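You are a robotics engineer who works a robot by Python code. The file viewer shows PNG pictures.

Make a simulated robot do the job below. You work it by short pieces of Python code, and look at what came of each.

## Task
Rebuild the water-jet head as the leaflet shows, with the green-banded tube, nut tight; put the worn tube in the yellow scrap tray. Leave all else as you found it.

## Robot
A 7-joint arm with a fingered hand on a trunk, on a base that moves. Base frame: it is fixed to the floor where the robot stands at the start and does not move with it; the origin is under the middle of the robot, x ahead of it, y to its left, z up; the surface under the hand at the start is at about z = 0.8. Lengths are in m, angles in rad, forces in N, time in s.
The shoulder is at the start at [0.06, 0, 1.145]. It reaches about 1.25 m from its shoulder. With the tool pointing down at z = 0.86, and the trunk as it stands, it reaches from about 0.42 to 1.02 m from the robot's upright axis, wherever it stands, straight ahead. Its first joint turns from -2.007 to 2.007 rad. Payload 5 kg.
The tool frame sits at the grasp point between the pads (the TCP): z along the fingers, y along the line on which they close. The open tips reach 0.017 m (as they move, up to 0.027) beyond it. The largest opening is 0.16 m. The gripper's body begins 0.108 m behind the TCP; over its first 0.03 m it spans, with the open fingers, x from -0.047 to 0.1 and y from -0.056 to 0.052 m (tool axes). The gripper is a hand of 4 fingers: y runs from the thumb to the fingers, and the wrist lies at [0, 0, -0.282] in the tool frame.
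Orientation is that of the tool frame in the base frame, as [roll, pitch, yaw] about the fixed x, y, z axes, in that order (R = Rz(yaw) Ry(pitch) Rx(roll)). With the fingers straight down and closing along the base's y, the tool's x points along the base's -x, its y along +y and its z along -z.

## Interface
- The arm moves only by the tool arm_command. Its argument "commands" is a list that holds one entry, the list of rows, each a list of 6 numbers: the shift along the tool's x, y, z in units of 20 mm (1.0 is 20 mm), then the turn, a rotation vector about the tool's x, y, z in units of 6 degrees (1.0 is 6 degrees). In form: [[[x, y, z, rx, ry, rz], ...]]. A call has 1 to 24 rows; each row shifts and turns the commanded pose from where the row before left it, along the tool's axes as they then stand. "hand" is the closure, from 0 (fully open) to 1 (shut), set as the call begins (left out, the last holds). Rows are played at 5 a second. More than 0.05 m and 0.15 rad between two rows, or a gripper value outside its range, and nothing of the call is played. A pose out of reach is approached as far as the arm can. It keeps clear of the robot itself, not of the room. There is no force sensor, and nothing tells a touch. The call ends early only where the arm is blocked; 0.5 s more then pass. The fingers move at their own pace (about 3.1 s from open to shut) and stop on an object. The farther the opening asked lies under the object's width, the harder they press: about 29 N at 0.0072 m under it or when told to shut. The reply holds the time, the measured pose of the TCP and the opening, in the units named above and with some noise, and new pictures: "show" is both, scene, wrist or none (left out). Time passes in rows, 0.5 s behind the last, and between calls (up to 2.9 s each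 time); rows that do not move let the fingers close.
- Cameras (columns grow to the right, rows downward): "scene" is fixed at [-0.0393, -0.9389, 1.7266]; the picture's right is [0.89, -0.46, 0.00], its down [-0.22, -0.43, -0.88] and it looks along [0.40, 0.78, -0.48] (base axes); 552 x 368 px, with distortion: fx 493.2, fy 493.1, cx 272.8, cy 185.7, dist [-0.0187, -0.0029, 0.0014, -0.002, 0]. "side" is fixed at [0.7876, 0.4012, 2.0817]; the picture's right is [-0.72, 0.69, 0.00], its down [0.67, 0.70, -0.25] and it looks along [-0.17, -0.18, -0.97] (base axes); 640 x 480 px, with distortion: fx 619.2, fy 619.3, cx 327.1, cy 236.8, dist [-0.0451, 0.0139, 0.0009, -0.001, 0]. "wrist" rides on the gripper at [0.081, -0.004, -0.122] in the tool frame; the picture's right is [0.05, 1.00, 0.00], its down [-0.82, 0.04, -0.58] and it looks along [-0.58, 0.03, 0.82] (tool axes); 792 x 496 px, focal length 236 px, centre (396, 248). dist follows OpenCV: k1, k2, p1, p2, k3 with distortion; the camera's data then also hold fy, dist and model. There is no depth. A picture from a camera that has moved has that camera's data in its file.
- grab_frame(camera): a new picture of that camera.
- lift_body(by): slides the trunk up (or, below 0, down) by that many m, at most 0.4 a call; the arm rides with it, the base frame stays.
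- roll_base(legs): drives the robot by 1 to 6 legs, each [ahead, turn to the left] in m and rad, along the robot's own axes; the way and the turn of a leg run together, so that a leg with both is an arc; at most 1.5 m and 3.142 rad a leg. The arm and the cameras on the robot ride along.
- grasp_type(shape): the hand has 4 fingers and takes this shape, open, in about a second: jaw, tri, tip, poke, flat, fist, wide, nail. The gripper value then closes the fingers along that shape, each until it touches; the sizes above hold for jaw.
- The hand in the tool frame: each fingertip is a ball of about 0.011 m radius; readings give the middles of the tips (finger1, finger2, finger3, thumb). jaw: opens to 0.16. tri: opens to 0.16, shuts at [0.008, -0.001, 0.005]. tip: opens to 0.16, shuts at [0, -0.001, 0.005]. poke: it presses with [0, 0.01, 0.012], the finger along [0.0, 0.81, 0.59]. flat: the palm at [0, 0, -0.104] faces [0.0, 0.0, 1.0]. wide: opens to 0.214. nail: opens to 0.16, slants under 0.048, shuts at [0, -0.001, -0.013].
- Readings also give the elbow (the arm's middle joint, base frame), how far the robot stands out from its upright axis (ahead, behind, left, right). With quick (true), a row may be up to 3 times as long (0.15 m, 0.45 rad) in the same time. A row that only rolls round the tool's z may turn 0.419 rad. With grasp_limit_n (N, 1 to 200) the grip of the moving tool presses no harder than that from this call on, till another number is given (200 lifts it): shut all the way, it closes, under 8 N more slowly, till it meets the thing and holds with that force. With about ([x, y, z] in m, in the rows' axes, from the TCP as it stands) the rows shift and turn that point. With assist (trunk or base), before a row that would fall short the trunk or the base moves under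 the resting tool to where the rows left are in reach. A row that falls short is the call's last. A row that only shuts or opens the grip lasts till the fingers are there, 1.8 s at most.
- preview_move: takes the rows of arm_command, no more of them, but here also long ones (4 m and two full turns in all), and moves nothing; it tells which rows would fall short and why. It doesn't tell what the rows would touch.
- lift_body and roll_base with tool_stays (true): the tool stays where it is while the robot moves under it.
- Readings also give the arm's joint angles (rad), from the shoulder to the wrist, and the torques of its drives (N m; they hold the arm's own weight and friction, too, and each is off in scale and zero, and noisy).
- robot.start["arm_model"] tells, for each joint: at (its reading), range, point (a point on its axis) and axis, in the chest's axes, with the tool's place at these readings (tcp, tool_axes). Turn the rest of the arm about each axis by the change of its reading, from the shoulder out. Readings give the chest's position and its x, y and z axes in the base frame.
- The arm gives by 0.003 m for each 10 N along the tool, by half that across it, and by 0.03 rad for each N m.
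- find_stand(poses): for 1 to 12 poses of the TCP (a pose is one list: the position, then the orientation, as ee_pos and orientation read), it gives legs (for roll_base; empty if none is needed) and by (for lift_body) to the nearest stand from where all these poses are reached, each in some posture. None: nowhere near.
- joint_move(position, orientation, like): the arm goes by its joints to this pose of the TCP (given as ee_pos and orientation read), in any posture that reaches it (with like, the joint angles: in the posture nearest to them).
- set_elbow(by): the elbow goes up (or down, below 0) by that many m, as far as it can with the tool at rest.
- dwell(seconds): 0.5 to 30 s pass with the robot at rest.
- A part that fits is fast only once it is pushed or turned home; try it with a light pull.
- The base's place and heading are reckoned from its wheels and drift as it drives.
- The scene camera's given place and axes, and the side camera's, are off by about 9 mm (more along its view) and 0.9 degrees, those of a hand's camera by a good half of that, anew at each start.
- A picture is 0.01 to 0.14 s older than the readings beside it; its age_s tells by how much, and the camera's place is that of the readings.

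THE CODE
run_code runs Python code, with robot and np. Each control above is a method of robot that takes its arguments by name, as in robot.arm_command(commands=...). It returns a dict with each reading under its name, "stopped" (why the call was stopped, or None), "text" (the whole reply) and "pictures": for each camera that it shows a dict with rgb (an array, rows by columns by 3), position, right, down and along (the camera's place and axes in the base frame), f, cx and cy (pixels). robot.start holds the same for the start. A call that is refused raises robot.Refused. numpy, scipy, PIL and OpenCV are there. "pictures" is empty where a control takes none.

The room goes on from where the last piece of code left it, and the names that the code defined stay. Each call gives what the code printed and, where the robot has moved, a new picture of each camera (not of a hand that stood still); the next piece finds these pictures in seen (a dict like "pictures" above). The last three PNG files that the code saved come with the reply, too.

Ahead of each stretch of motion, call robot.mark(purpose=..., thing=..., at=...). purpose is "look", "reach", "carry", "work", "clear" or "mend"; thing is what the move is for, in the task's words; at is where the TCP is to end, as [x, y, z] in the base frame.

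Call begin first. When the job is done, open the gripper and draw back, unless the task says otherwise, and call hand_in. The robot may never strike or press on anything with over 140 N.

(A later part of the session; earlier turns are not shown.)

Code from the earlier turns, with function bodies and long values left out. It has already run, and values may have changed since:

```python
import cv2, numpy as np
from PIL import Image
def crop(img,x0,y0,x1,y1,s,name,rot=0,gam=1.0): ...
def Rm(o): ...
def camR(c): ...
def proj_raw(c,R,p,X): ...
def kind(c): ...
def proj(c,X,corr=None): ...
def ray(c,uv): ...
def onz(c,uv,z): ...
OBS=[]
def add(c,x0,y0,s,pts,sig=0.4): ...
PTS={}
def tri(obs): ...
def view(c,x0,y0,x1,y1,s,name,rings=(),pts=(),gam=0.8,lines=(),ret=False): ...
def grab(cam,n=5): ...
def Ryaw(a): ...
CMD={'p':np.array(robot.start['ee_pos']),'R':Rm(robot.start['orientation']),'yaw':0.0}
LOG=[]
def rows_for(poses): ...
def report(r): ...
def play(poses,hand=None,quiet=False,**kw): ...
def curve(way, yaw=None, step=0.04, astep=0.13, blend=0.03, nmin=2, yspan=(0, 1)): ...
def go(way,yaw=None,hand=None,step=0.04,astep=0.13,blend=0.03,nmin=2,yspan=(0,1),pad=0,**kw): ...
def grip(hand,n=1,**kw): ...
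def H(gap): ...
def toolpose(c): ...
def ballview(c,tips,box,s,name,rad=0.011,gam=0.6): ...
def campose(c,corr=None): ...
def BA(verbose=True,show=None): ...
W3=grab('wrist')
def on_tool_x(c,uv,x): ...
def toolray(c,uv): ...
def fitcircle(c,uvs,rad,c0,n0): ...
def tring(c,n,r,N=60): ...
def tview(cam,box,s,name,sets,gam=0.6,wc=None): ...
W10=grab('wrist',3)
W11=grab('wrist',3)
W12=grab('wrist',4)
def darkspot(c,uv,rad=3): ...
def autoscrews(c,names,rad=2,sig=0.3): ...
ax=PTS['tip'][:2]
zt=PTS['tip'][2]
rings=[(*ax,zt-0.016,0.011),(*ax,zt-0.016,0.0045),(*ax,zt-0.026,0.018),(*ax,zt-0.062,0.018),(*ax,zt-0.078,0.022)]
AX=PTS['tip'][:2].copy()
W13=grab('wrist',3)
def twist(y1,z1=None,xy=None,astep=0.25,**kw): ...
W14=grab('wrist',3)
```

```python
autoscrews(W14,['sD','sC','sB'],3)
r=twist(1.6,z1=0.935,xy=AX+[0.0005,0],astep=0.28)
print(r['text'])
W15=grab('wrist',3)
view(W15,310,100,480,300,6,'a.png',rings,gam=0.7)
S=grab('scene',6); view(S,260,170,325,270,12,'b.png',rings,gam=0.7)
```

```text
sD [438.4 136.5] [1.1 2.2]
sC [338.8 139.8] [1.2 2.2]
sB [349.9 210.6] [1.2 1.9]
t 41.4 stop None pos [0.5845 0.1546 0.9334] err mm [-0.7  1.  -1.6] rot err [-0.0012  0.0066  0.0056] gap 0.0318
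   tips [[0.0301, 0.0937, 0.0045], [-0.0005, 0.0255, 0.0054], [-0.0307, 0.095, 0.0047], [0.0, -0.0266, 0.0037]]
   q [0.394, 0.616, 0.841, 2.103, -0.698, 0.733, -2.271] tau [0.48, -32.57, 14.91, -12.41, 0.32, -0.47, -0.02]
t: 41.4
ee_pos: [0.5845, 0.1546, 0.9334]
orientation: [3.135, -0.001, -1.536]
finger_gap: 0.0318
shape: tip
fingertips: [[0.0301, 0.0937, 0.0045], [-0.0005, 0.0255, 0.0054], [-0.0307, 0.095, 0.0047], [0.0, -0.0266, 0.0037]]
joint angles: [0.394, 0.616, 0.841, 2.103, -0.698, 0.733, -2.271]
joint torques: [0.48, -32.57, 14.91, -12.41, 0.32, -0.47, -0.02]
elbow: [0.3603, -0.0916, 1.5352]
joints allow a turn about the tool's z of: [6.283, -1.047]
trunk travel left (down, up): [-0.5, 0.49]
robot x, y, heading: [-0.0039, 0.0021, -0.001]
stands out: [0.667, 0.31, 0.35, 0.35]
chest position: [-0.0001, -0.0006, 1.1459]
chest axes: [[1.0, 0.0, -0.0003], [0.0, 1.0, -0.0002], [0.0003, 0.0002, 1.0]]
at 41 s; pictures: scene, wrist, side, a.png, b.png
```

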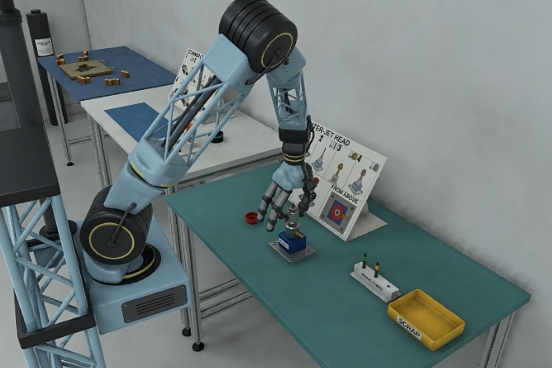

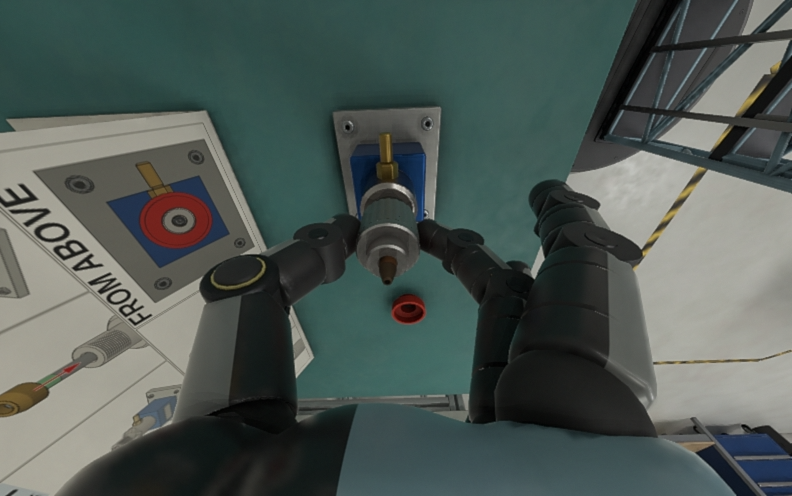

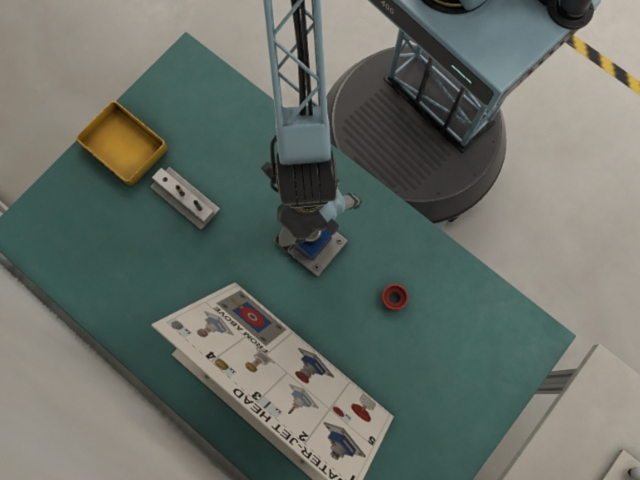

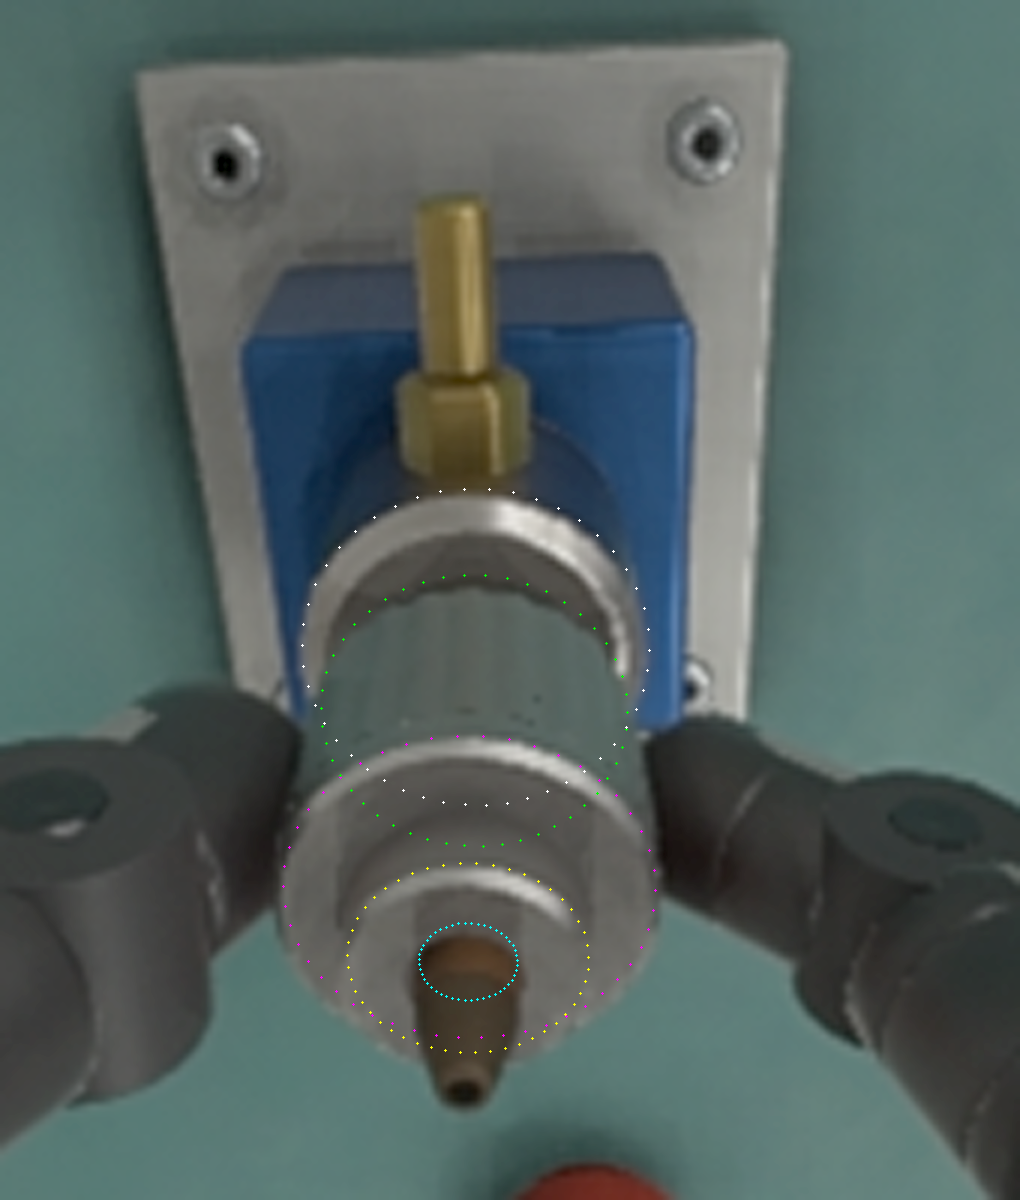

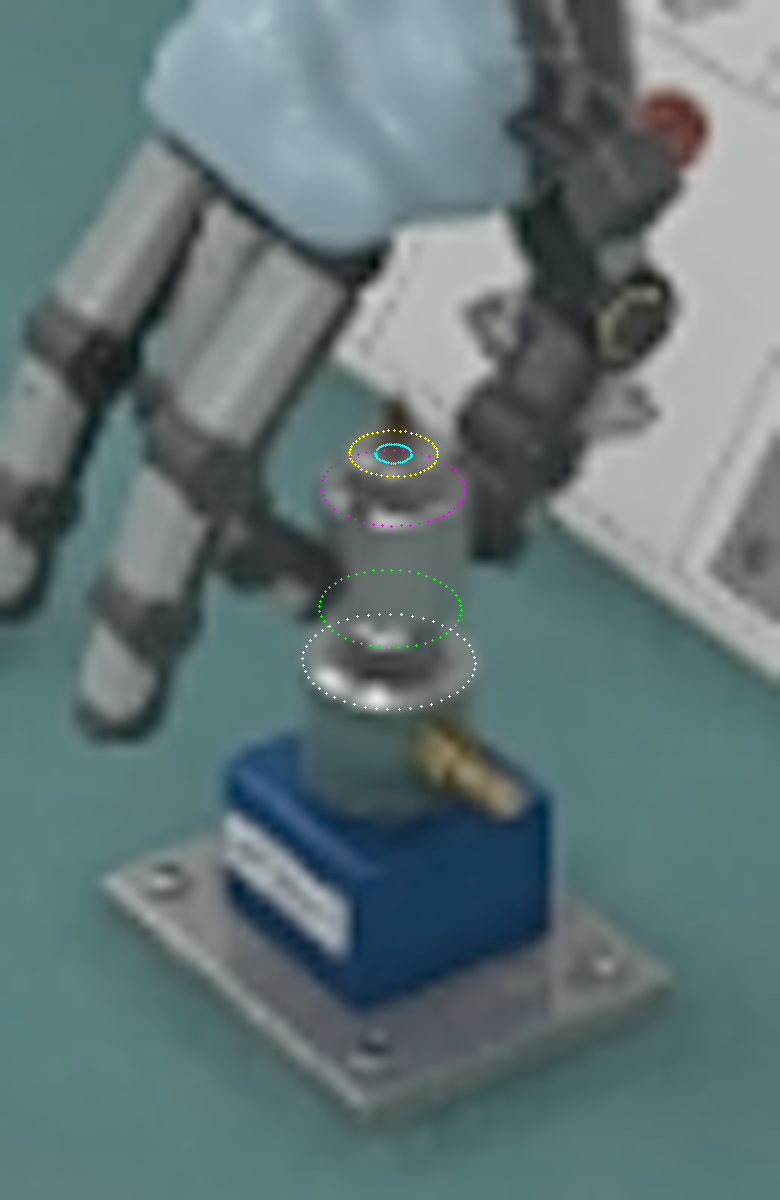

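```python
autoscrews(W15,['sD','sA'],3)
r=twist(2.45,z1=0.9375,xy=AX+[0.0005,-0.0003],astep=0.25)
W16=grab('wrist',3)
a=view(W14,340,170,440,300,6,'',gam=0.7,ret=True);b=view(W15,340,170,440,300,6,'',gam=0.7,ret=True);c=view(W16,340,170,440,300,6,'',gam=0.7,ret=True)
Image.fromarray(np.hstack([a,b,c])).save('a.png')
```

```text
sD [347.7 127.4] [-0.2  0.8]
sA [427.7 124.1] [-0.1  0.6]
t 42.8 stop None pos [0.5854 0.1539 0.9339] err mm [ 0.2  0.6 -3.6] rot err [0.0013 0.0041 0.0066] gap 0.031
   tips [[0.0301, 0.0937, 0.0045], [0.0002, 0.0271, 0.0051], [-0.0307, 0.095, 0.0047], [0.0, -0.0266, 0.0037]]
   q [0.571, 0.773, 1.105, 2.103, -0.935, 0.887, -2.929] tau [1.73, -35.82, 21.47, -14.86, -0.9, -0.34, -0.01]
at 43 s; pictures: scene, wrist, side, a.png
```

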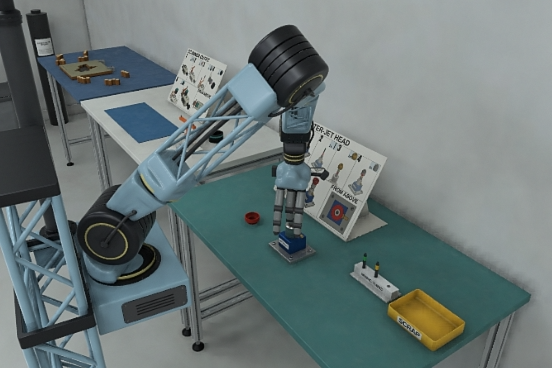

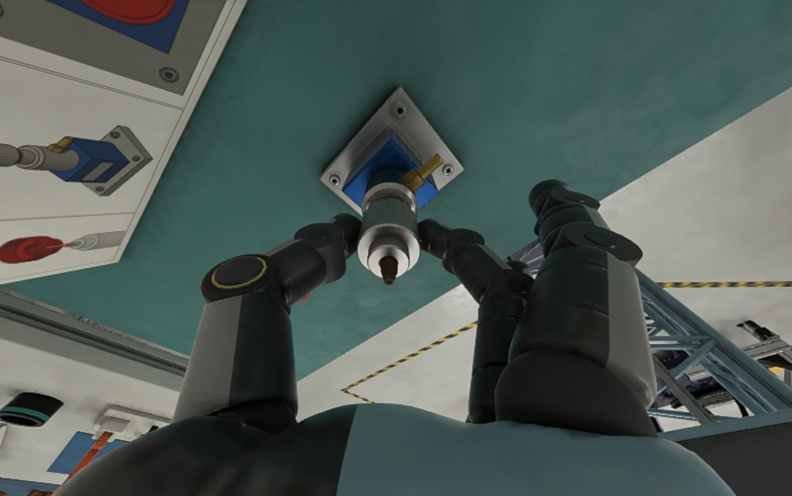

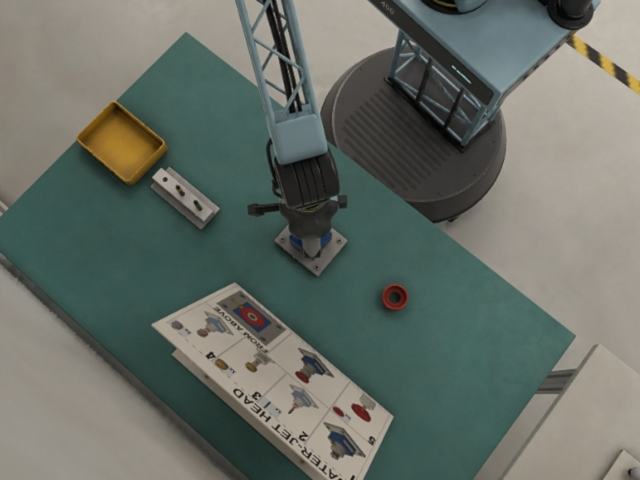

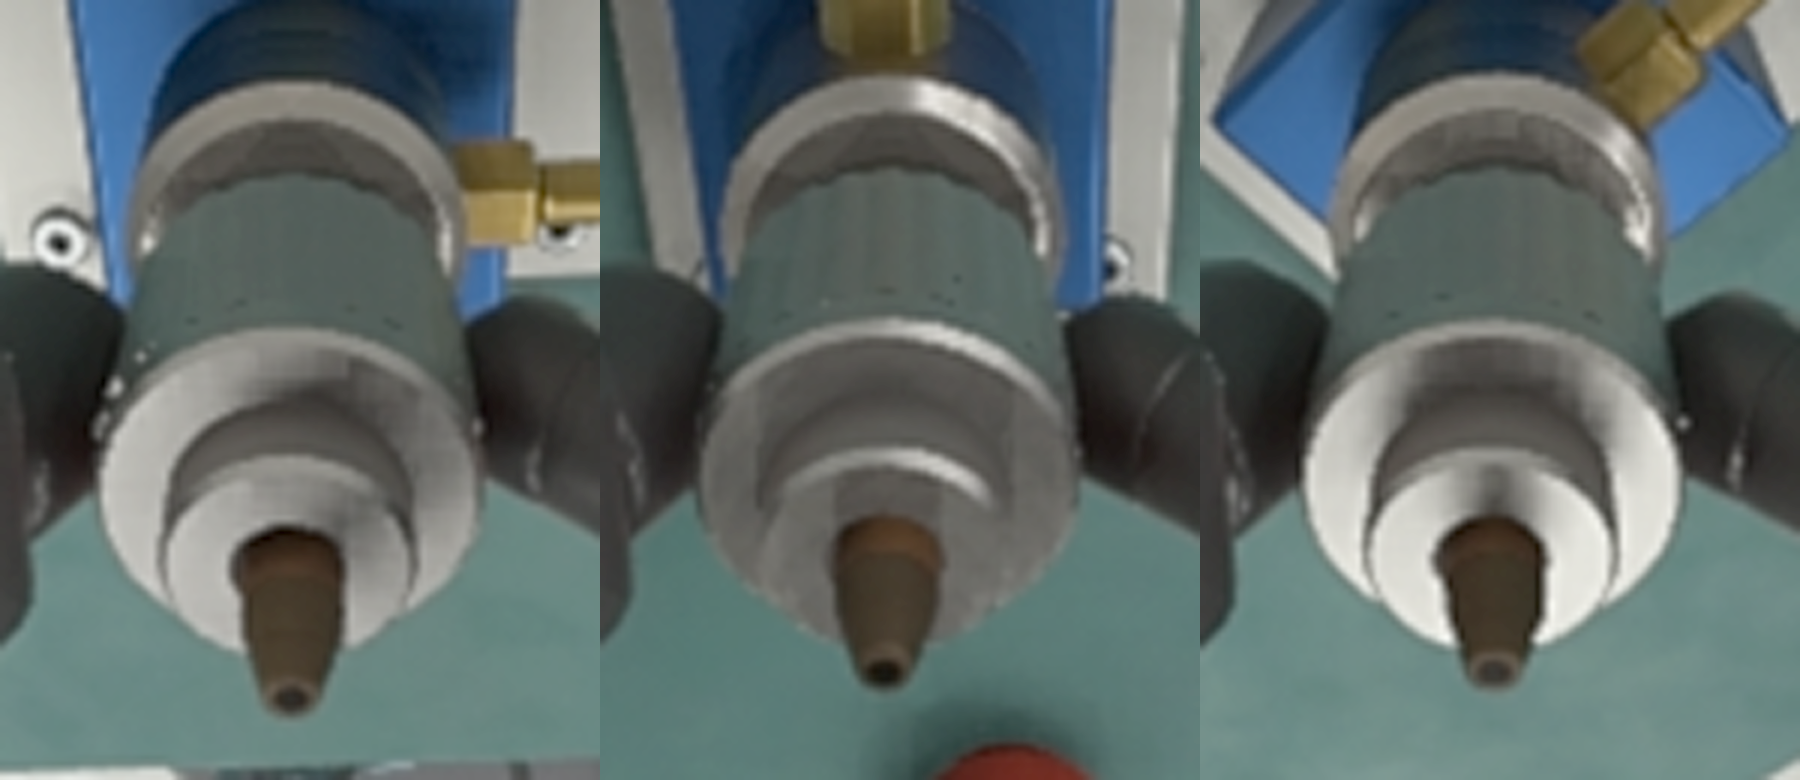

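```python
autoscrews(W16,['sD','sC','sA'],3)
robot.mark(purpose='work',thing='nut',at=[0.5847,0.1536,0.937])
r=play([(np.r_[AX+[0.0008,-0.0003],0.9345],Ryaw(2.45))]*3,hand=H(0.056))
r=twist(-3.8,astep=0.41-0.0,quiet=False) if False else None
def roll(y1,astep=0.40,**kw):
    y0=CMD['yaw']
    for n in range(1,99):
        w=np.minimum(np.minimum(np.arange(n)+0.8,n-np.arange(n)-0.4),2.0); u=np.cumsum(w)/w.sum()
        if np.max(np.diff(np.r_[0,u]))*abs(y1-y0)<=astep: break
    r=play([(CMD['p'].copy(),Ryaw(y0+(y1-y0)*t)) for t in u],**kw); CMD['yaw']=y1; return r
print(LOG[-1][1]['finger_gap'])
if LOG[-1][1]['finger_gap']>0.045:
    r=roll(-3.8)
    W17=grab('wrist',3)
    view(W17,310,100,480,300,6,'a.png',rings,gam=0.7)
```

```text
sD [399.9 110.6] [1.3 1.3]
sC [334.5 181.2] [1.2 1.3]
sA [448.6 170.9] [1.4 1.2]
t 43.9 stop None pos [0.5858 0.1537 0.9354] err mm [0.3 0.4 0.9] rot err [ 0.0026 -0.0009  0.0026] gap 0.0517
   tips [[0.0305, 0.1068, -0.0018], [-0.0002, 0.0374, 0.0058], [-0.0304, 0.1075, -0.0027], [0.0004, -0.0366, 0.0037]]
   q [0.572, 0.771, 1.105, 2.103, -0.934, 0.881, -2.927] tau [0.38, -31.15, 16.76, -9.32, 0.23, -0.05, -0.01]
0.0517
t 48.2 stop None pos [0.5852 0.1524 0.9353] err mm [-0.3 -0.9  0.8] rot err [-0.0024  0.0044 -0.0026] gap 0.0573
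   tips [[0.0299, 0.1248, -0.0147], [0.0003, 0.0394, 0.0063], [-0.0301, 0.1251, -0.0155], [-0.0001, -0.0416, 0.0037]]
   q [-0.62, 0.482, -0.401, 2.101, 0.314, 0.62, 2.232] tau [1.0, -31.0, -4.8, -11.25, 0.0, -0.05, -0.04]
at 48 s; pictures: scene, wrist, side, a.png
```

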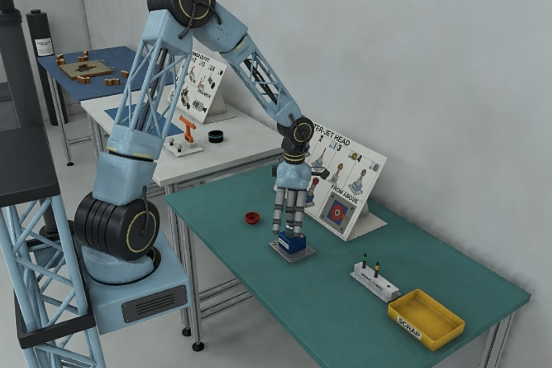

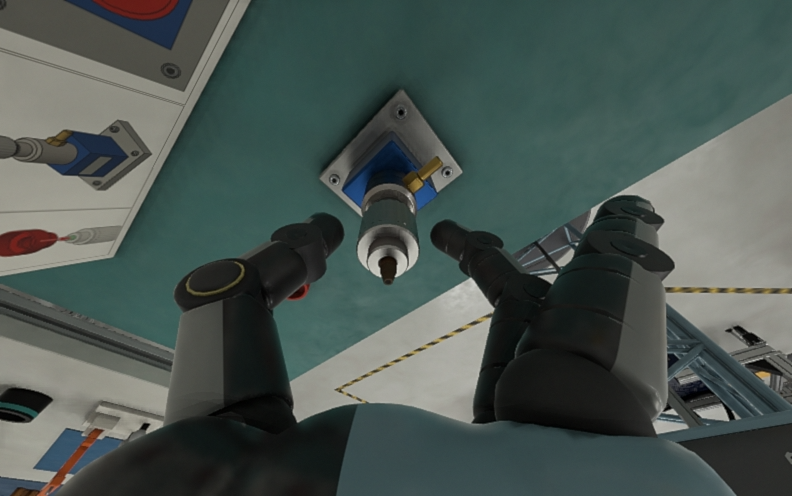

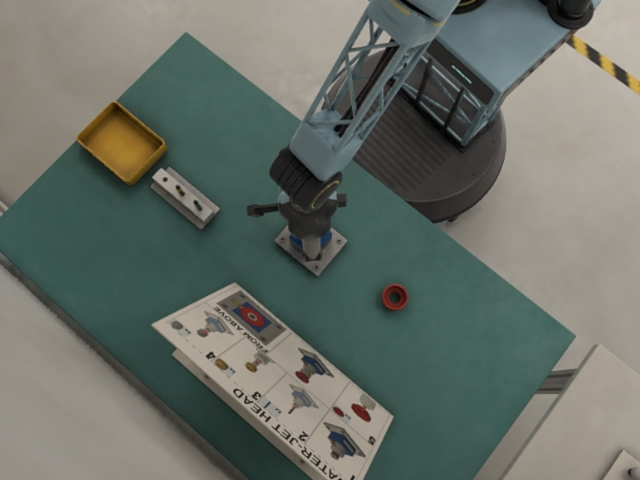

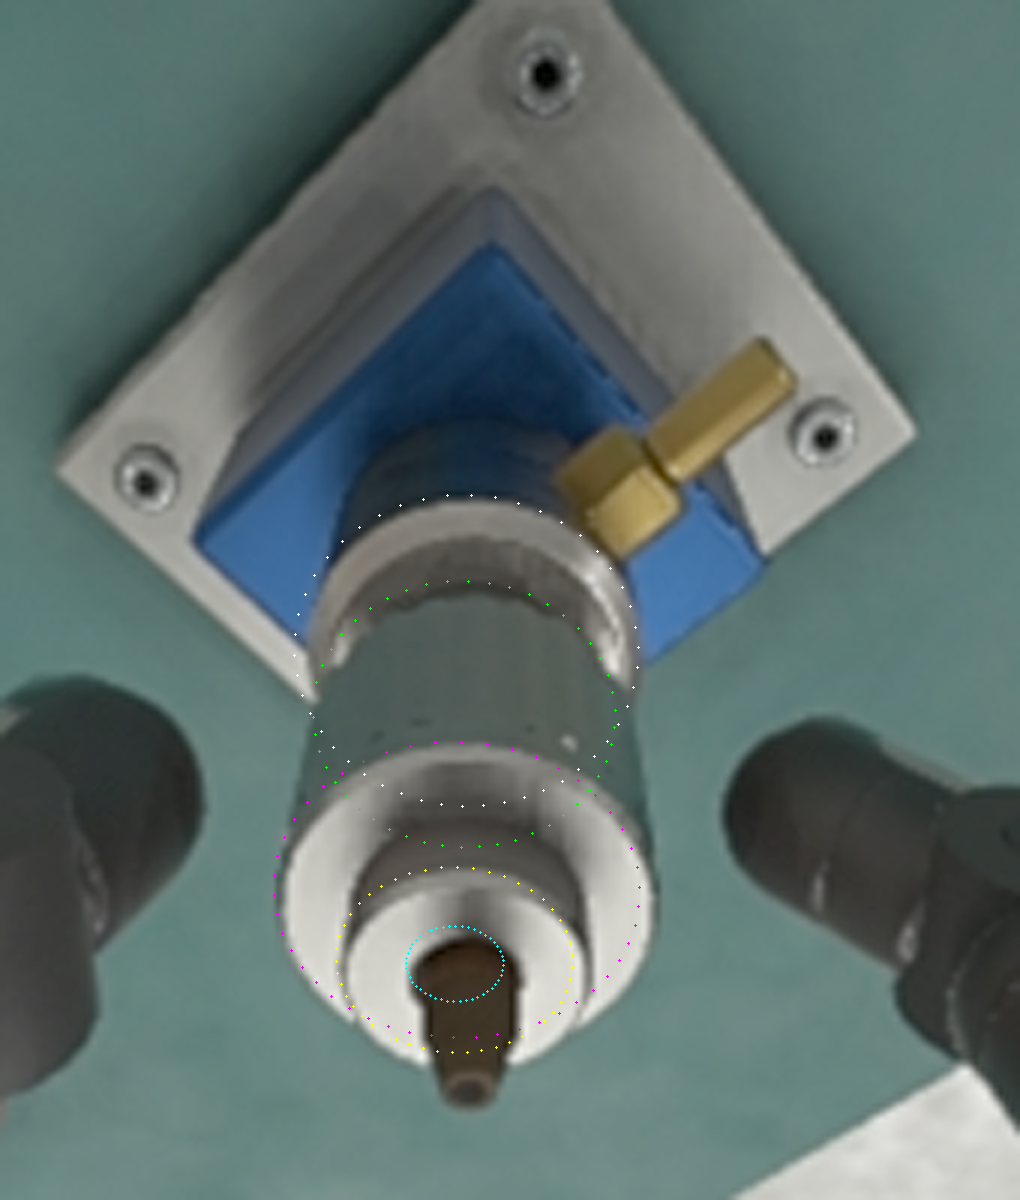

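```python
autoscrews(W17,['sD','sC','sA'],3)
r=grip(1.0,1)
r=twist(0.0,z1=0.9385,xy=AX+[0.0005,-0.0003],astep=0.28)
W18=grab('wrist',3)
a=view(W17,340,170,440,300,6,'',gam=0.7,ret=True);b=view(W18,340,170,440,300,6,'',gam=0.7,ret=True)
Image.fromarray(np.hstack([a,b])).save('a.png')
```

```text
sD [401.  112.6] [1.6 1.4]
sC [334.4 180.8] [1.7 1.2]
sA [447.6 173.1] [1.3 1.1]
t 49.9 stop None pos [0.585  0.1525 0.9348] err mm [-0.5 -0.8  0.3] rot err [-0.0008  0.0032 -0.0006] gap 0.0339
   tips [[0.0301, 0.1199, -0.0115], [0.0003, 0.027, 0.0058], [-0.0298, 0.1209, -0.0108], [-0.0002, -0.0271, 0.0032]]
   q [-0.616, 0.482, -0.398, 2.103, 0.318, 0.616, 2.227] tau [0.45, -31.7, -3.5, -12.13, 0.26, -0.41, -0.06]
t 53.5 stop None pos [0.5855 0.1528 0.9361] err mm [ 0.3 -0.5 -2.4] rot err [-0.0026  0.006   0.0066] gap 0.0333
   tips [[0.0299, 0.0972, 0.0046], [0.0005, 0.0252, 0.0055], [-0.0303, 0.0944, 0.0036], [-0.0002, -0.0271, 0.0032]]
   q [0.168, 0.506, 0.545, 2.103, -0.431, 0.648, -0.906] tau [-0.11, -35.57, 10.46, -17.98, -0.12, -2.27, -0.05]
at 53 s; pictures: scene, wrist, side, a.png
```

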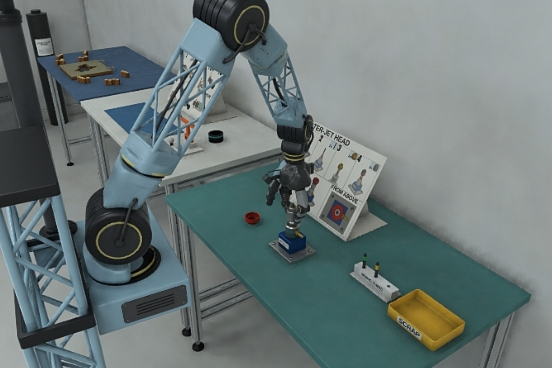

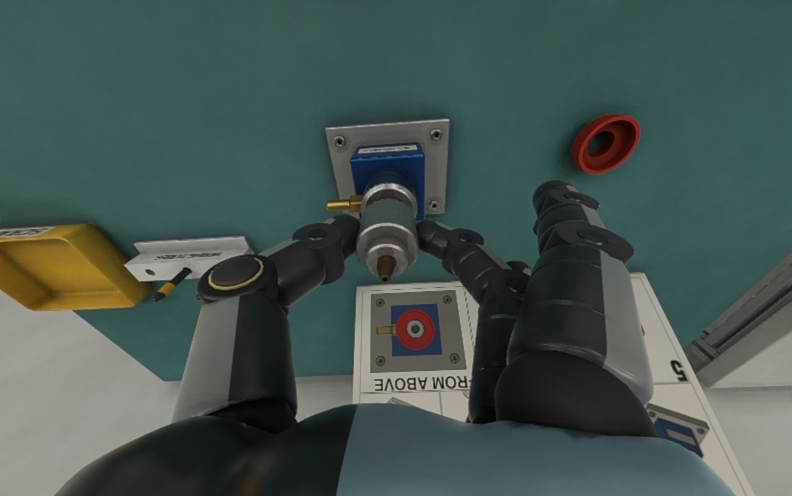

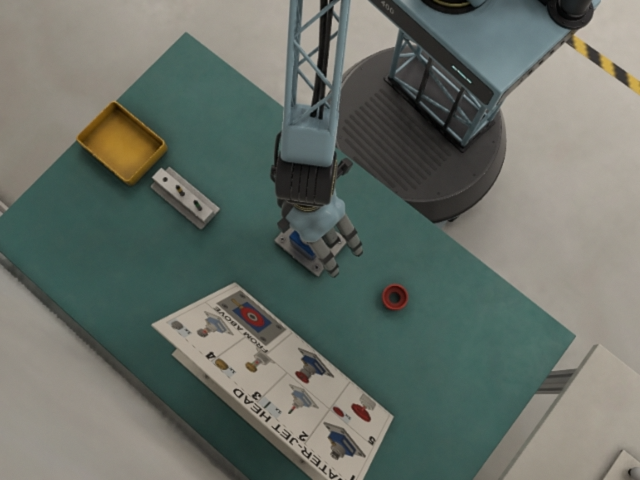

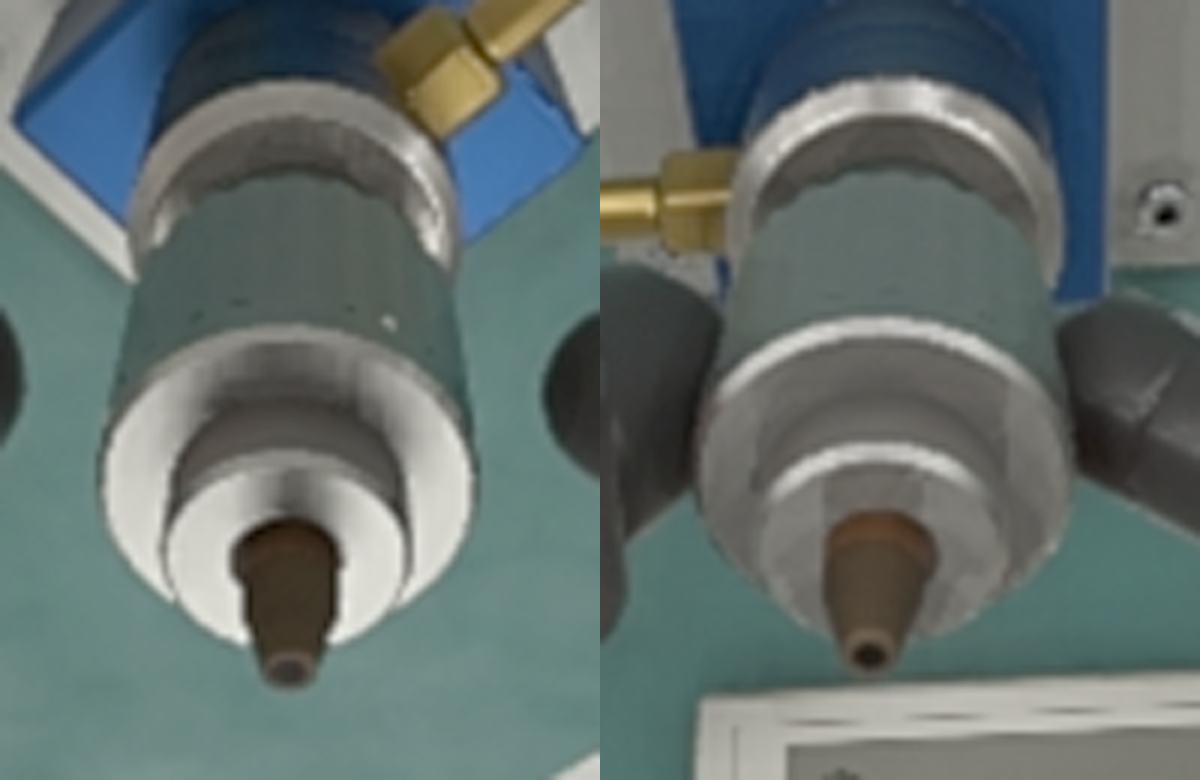

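```python
autoscrews(W18,['sA','sB','sC'],3)
r=twist(2.45,z1=0.9395,xy=AX+[-0.0003,0.0],astep=0.28)
W19=grab('wrist',3)
a=view(W16,340,170,440,300,6,'',gam=0.7,ret=True);b=view(W19,340,170,440,300,6,'',gam=0.7,ret=True)
Image.fromarray(np.hstack([a,b])).save('a.png')
```

```text
sA [339.5 141.9] [-1.  1.]
sB [436.7 135. ] [-1.5  1.1]
sC [434.5 205.9] [-1.1  0.6]
t 56.0 stop None pos [0.5854 0.1541 0.9372] err mm [ 1.   0.5 -2.3] rot err [-0.0012  0.001  -0.0014] gap 0.0331
   tips [[0.0299, 0.0972, 0.0046], [-0.0005, 0.0257, 0.0065], [-0.0303, 0.0944, 0.0036], [-0.0002, -0.0271, 0.0032]]
   q [0.571, 0.768, 1.107, 2.105, -0.932, 0.887, -2.922] tau [-0.48, -33.34, 21.35, -10.46, 0.53, 0.21, -0.08]
at 56 s; pictures: scene, wrist, side, a.png
```

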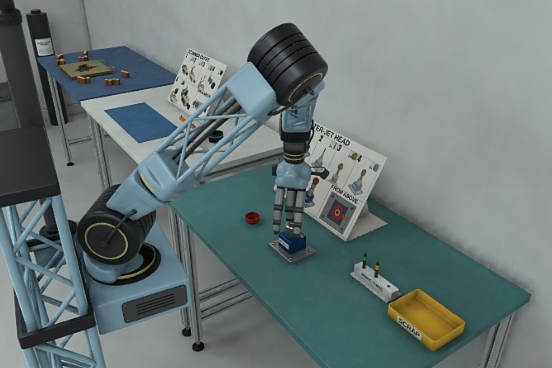

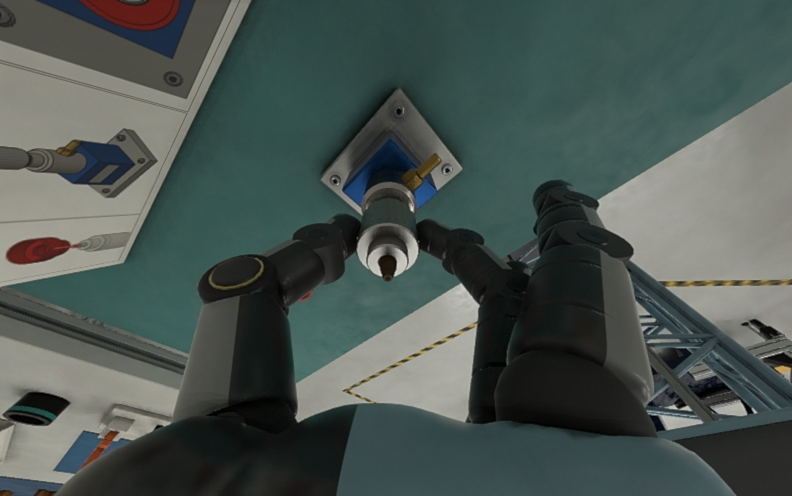

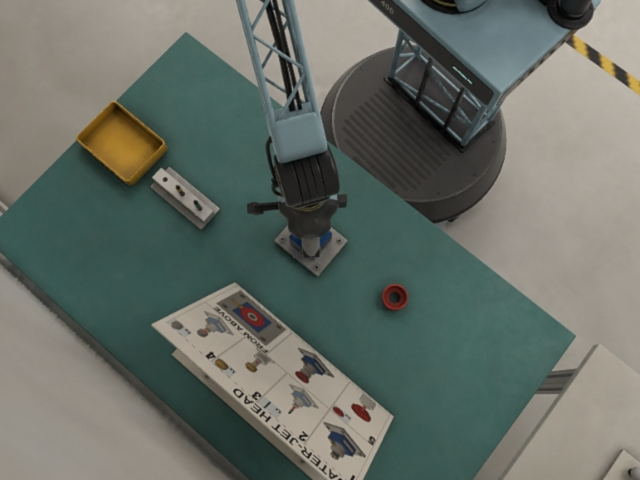

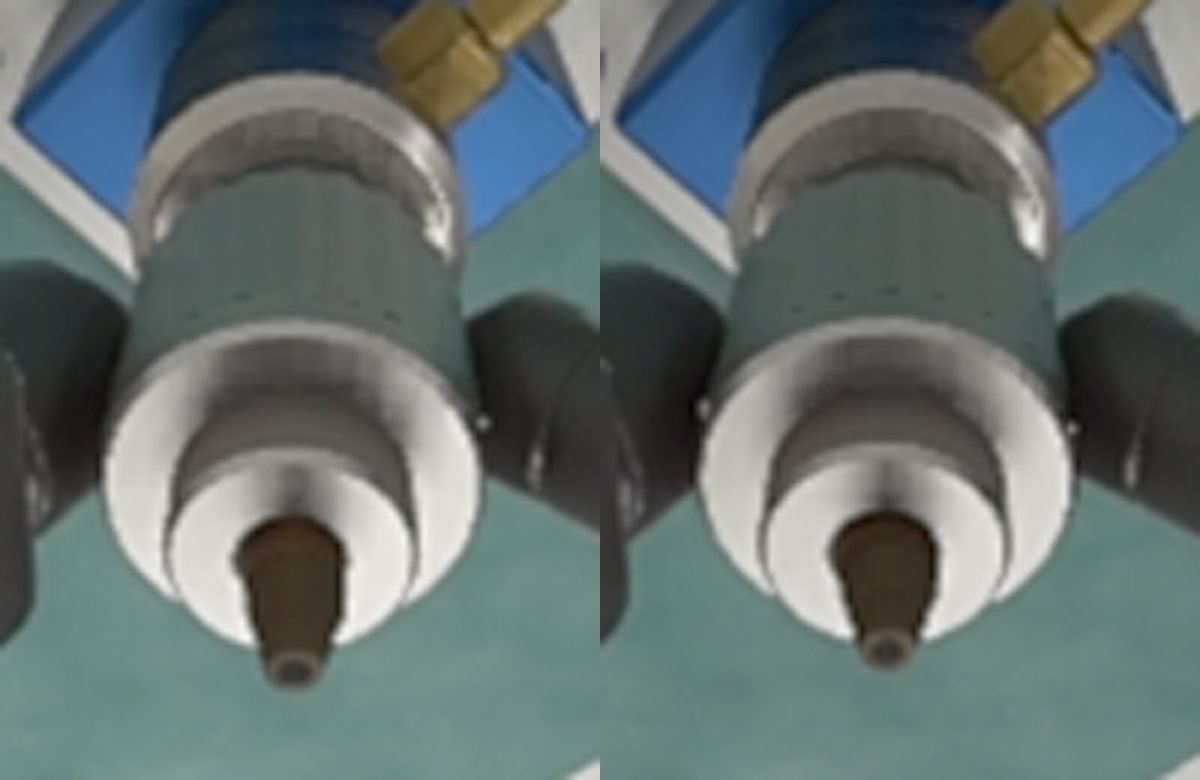

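```python
autoscrews(W19,['sD','sC','sA'],3)
r=play([(np.r_[AX+[0.0003,-0.0002],0.9365],Ryaw(2.45))]*3,hand=H(0.054))
assert r['finger_gap']>0.044
r=roll(-3.8)
r=grip(1.0,1)
r=twist(0.0,z1=0.9400,xy=AX+[-0.0003,-0.0002],astep=0.28)
W20=grab('wrist',3)
a=view(W18,340,170,440,300,6,'',gam=0.7,ret=True);b=view(W20,340,170,440,300,6,'',gam=0.7,ret=True)
Image.fromarray(np.hstack([a,b])).save('a.png')
```

```text
sD [398.8 111.4] [-0.4  1.5]
sC [335.1 181.6] [-0.1  1.5]
sA [447.5 170.5] [-0.3  1.5]
t 57.1 stop None pos [0.5854 0.1546 0.9373] err mm [0.4 1.2 0.8] rot err [-0.0005  0.0004 -0.0014] gap 0.0492
   tips [[0.0298, 0.1044, 0.0004], [0.0006, 0.034, 0.0068], [-0.0303, 0.1035, 0.0003], [-0.0004, -0.0359, 0.0042]]
   q [0.569, 0.768, 1.105, 2.103, -0.932, 0.887, -2.92] tau [0.66, -30.58, 17.05, -9.59, 0.15, 0.03, 0.0]
t 61.2 stop None pos [0.5857 0.1545 0.9369] err mm [0.7 1.1 0.4] rot err [ 0.0051  0.0024 -0.0016] gap 0.0549
   tips [[0.031, 0.1233, -0.0144], [0.0004, 0.0384, 0.0062], [-0.0301, 0.1234, -0.0139], [0.0002, -0.0408, 0.0041]]
   q [-0.614, 0.475, -0.396, 2.103, 0.318, 0.621, 2.227] tau [0.47, -30.73, -3.55, -11.42, 0.04, -0.16, -0.02]
t 63.6 stop None pos [0.5852 0.153  0.9361] err mm [ 0.2 -0.4 -0.4] rot err [0.0029 0.0028 0.0024] gap 0.03
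   tips [[0.0299, 0.0945, 0.0047], [-0.0004, 0.0263, 0.006], [-0.0307, 0.0992, 0.003], [-0.0004, -0.027, 0.0043]]
   q [-0.614, 0.476, -0.396, 2.103, 0.316, 0.623, 2.225] tau [1.77, -33.24, -5.7, -12.09, -0.2, 0.19, -0.04]
t 67.2 stop None pos [0.5843 0.1525 0.9378] err mm [-0.1 -0.9 -2.2] rot err [-0.0046 -0.      0.0036] gap 0.0294
   tips [[0.0306, 0.0949, 0.0044], [-0.0004, 0.0263, 0.006], [-0.0303, 0.0971, 0.0032], [-0.0004, -0.027, 0.0043]]
   q [0.162, 0.499, 0.538, 2.107, -0.426, 0.642, -0.906] tau [0.28, -35.16, 9.8, -15.77, 0.1, -0.93, -0.01]
at 67 s; pictures: scene, wrist, side, a.png
```

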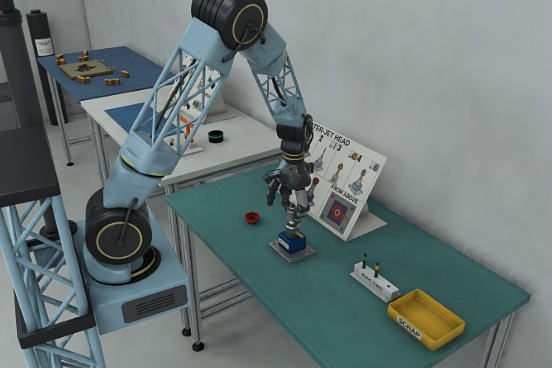

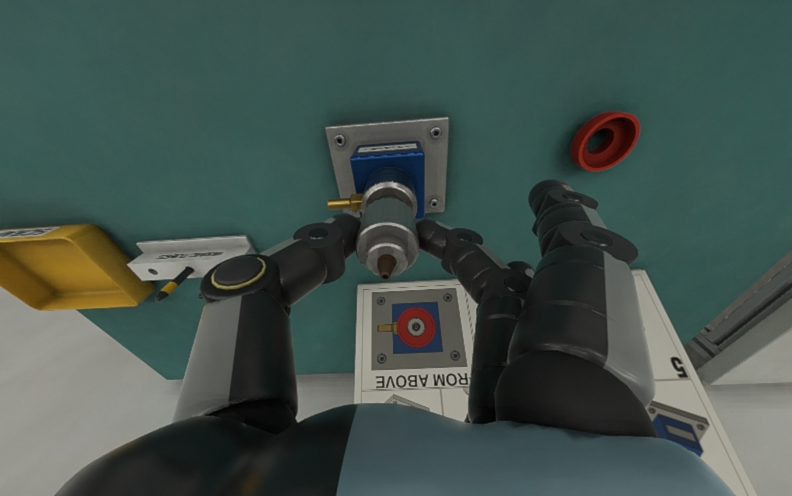

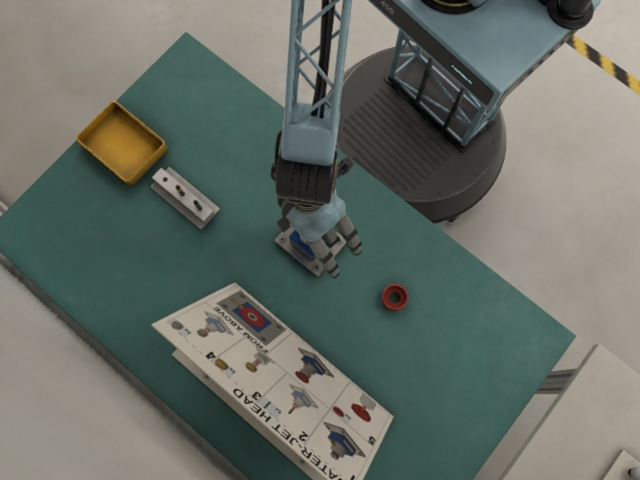

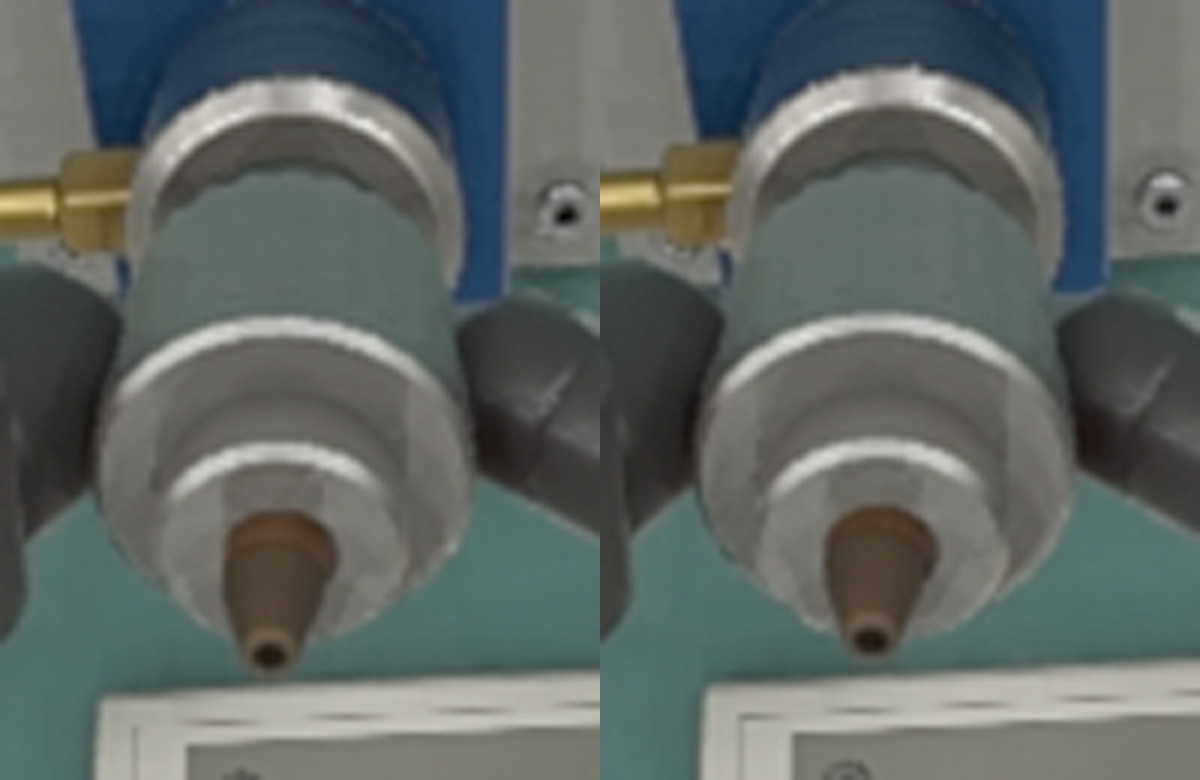

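```python
autoscrews(W20,['sA','sB','sC'],3)
r=twist(2.45,z1=0.9412,xy=AX+[-0.0003,0.0],astep=0.28)
W21=grab('wrist',3)
a=view(W19,340,170,440,300,6,'',gam=0.7,ret=True);b=view(W21,340,170,440,300,6,'',gam=0.7,ret=True)
Image.fromarray(np.hstack([a,b])).save('a.png')
```

```text
sA [339.4 140.8] [-0.2  0.3]
sB [436.3 133.2] [ 0.4 -0.2]
sC [434.4 204.4] [0.6 0.5]
t 69.7 stop None pos [0.5849 0.1527 0.9394] err mm [ 0.5 -0.9 -1.8] rot err [-0.0026  0.0009 -0.0034] gap 0.0292
   tips [[0.0306, 0.0949, 0.0044], [-0.0003, 0.0259, 0.0069], [-0.0303, 0.0971, 0.0032], [-0.0004, -0.027, 0.0043]]
   q [0.565, 0.756, 1.1, 2.103, -0.918, 0.883, -2.929] tau [0.47, -33.66, 21.52, -12.72, -0.18, -0.54, 0.0]
at 70 s; pictures: scene, wrist, side, a.png
```

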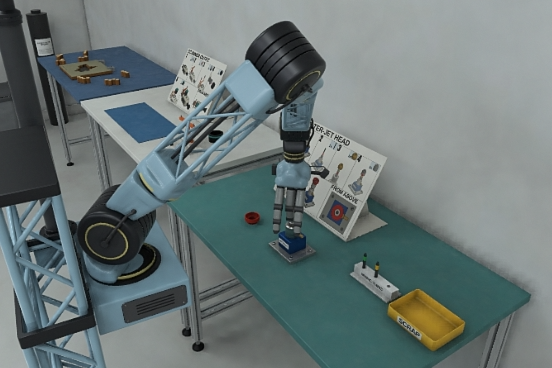

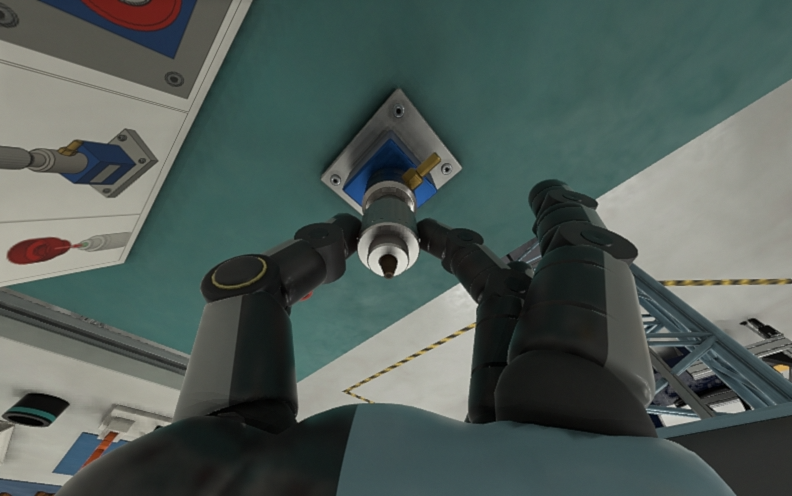

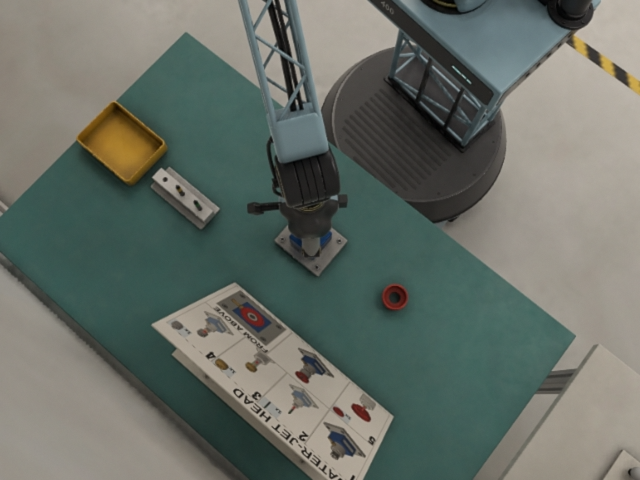

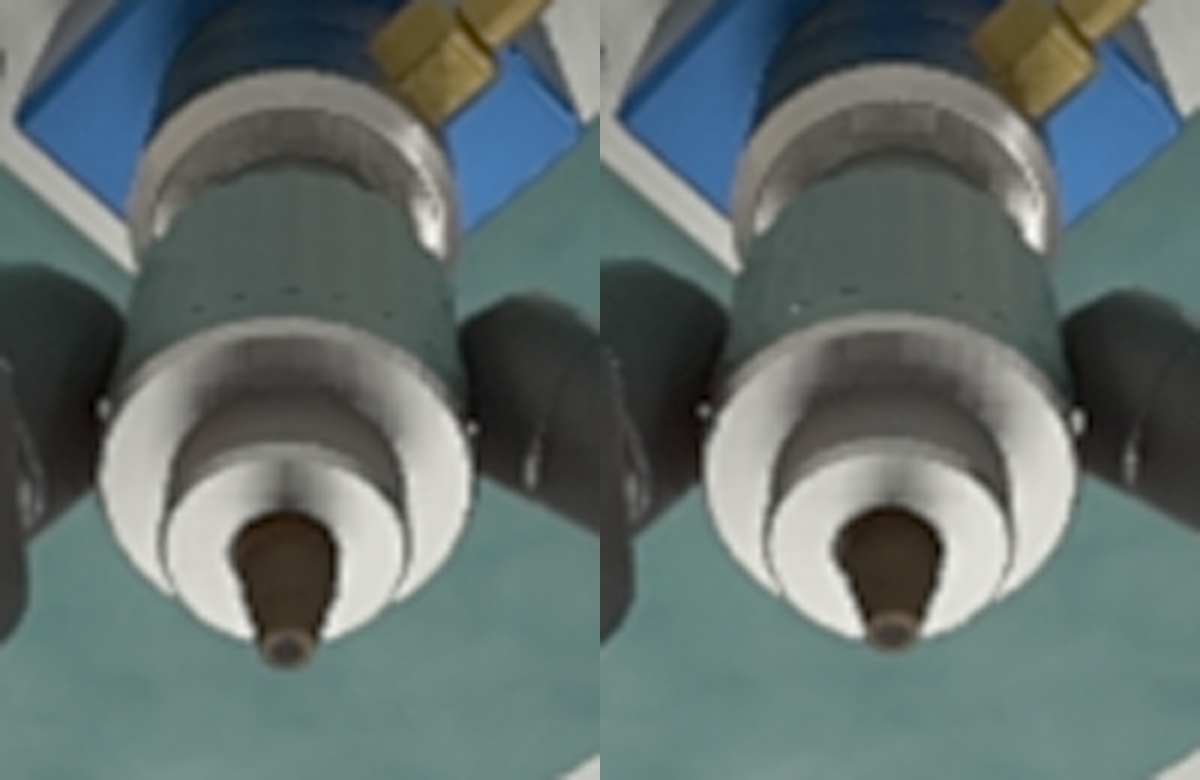

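```python
autoscrews(W21,['sD','sC','sA'],3)
r=play([(np.r_[AX+[0.0003,-0.0002],0.938],Ryaw(2.45))]*3,hand=H(0.054))
assert r['finger_gap']>0.044
r=roll(-3.8)
r=grip(1.0,1)
r=twist(0.0,z1=0.9418,xy=AX+[-0.0003,-0.0002],astep=0.28)
W22=grab('wrist',3)
a=view(W20,340,170,440,300,6,'',gam=0.7,ret=True);b=view(W22,340,170,440,300,6,'',gam=0.7,ret=True)
Image.fromarray(np.hstack([a,b])).save('a.png')
S=grab('scene',6); view(S,260,170,325,270,12,'b.png',rings,gam=0.7)
```

```text
sD [398.6 111.2] [-1.   1.2]
sC [335.4 181.1] [-0.5  1.2]
sA [447.2 169.7] [-0.6  1. ]
t 71.4 stop None pos [0.5858 0.1546 0.9379] err mm [ 0.8  1.2 -0.1] rot err [-0.0005  0.0004 -0.0064] gap 0.0533
   tips [[0.0302, 0.1237, -0.0137], [0.0003, 0.0377, 0.0064], [-0.0304, 0.1231, -0.0136], [-0.0001, -0.0386, 0.0042]]
   q [0.564, 0.757, 1.096, 2.103, -0.922, 0.878, -2.923] tau [0.07, -29.95, 16.18, -10.11, 0.06, -0.08, 0.0]
t 75.6 stop None pos [0.5856 0.1532 0.9372] err mm [ 0.6 -0.2 -0.8] rot err [-0.0019  0.0002 -0.0046] gap 0.0537
   tips [[0.0295, 0.125, -0.0148], [0.0003, 0.0377, 0.0064], [-0.0299, 0.1253, -0.0152], [-0.0001, -0.0386, 0.0042]]
   q [-0.625, 0.476, -0.405, 2.101, 0.311, 0.62, 2.239] tau [1.41, -29.88, -4.12, -11.55, 0.09, -0.02, -0.02]
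t 78.0 stop None pos [0.5839 0.1536 0.9371] err mm [-1.1  0.2 -0.9] rot err [-0.0032  0.005  -0.0056] gap 0.0321
   tips [[0.0302, 0.0958, 0.005], [0.0004, 0.0256, 0.0057], [-0.0301, 0.096, 0.004], [0.0002, -0.0276, 0.0027]]
   q [-0.623, 0.478, -0.403, 2.101, 0.311, 0.623, 2.238] tau [0.19, -33.66, -4.21, -13.63, 0.24, -0.39, -0.07]
t 81.7 stop None pos [0.5849 0.1528 0.9426] err mm [ 0.5 -0.6  0.8] rot err [0.0006 0.     0.0006] gap 0.0322
   tips [[0.0301, 0.0952, 0.0052], [0.0004, 0.0256, 0.0057], [-0.0299, 0.0952, 0.0048], [0.0002, -0.0276, 0.0027]]
   q [0.169, 0.494, 0.545, 2.101, -0.415, 0.651, -0.915] tau [0.12, -30.97, 7.13, -12.79, 0.21, -0.42, -0.01]
at 82 s; pictures: scene, wrist, side, a.png, b.png
```

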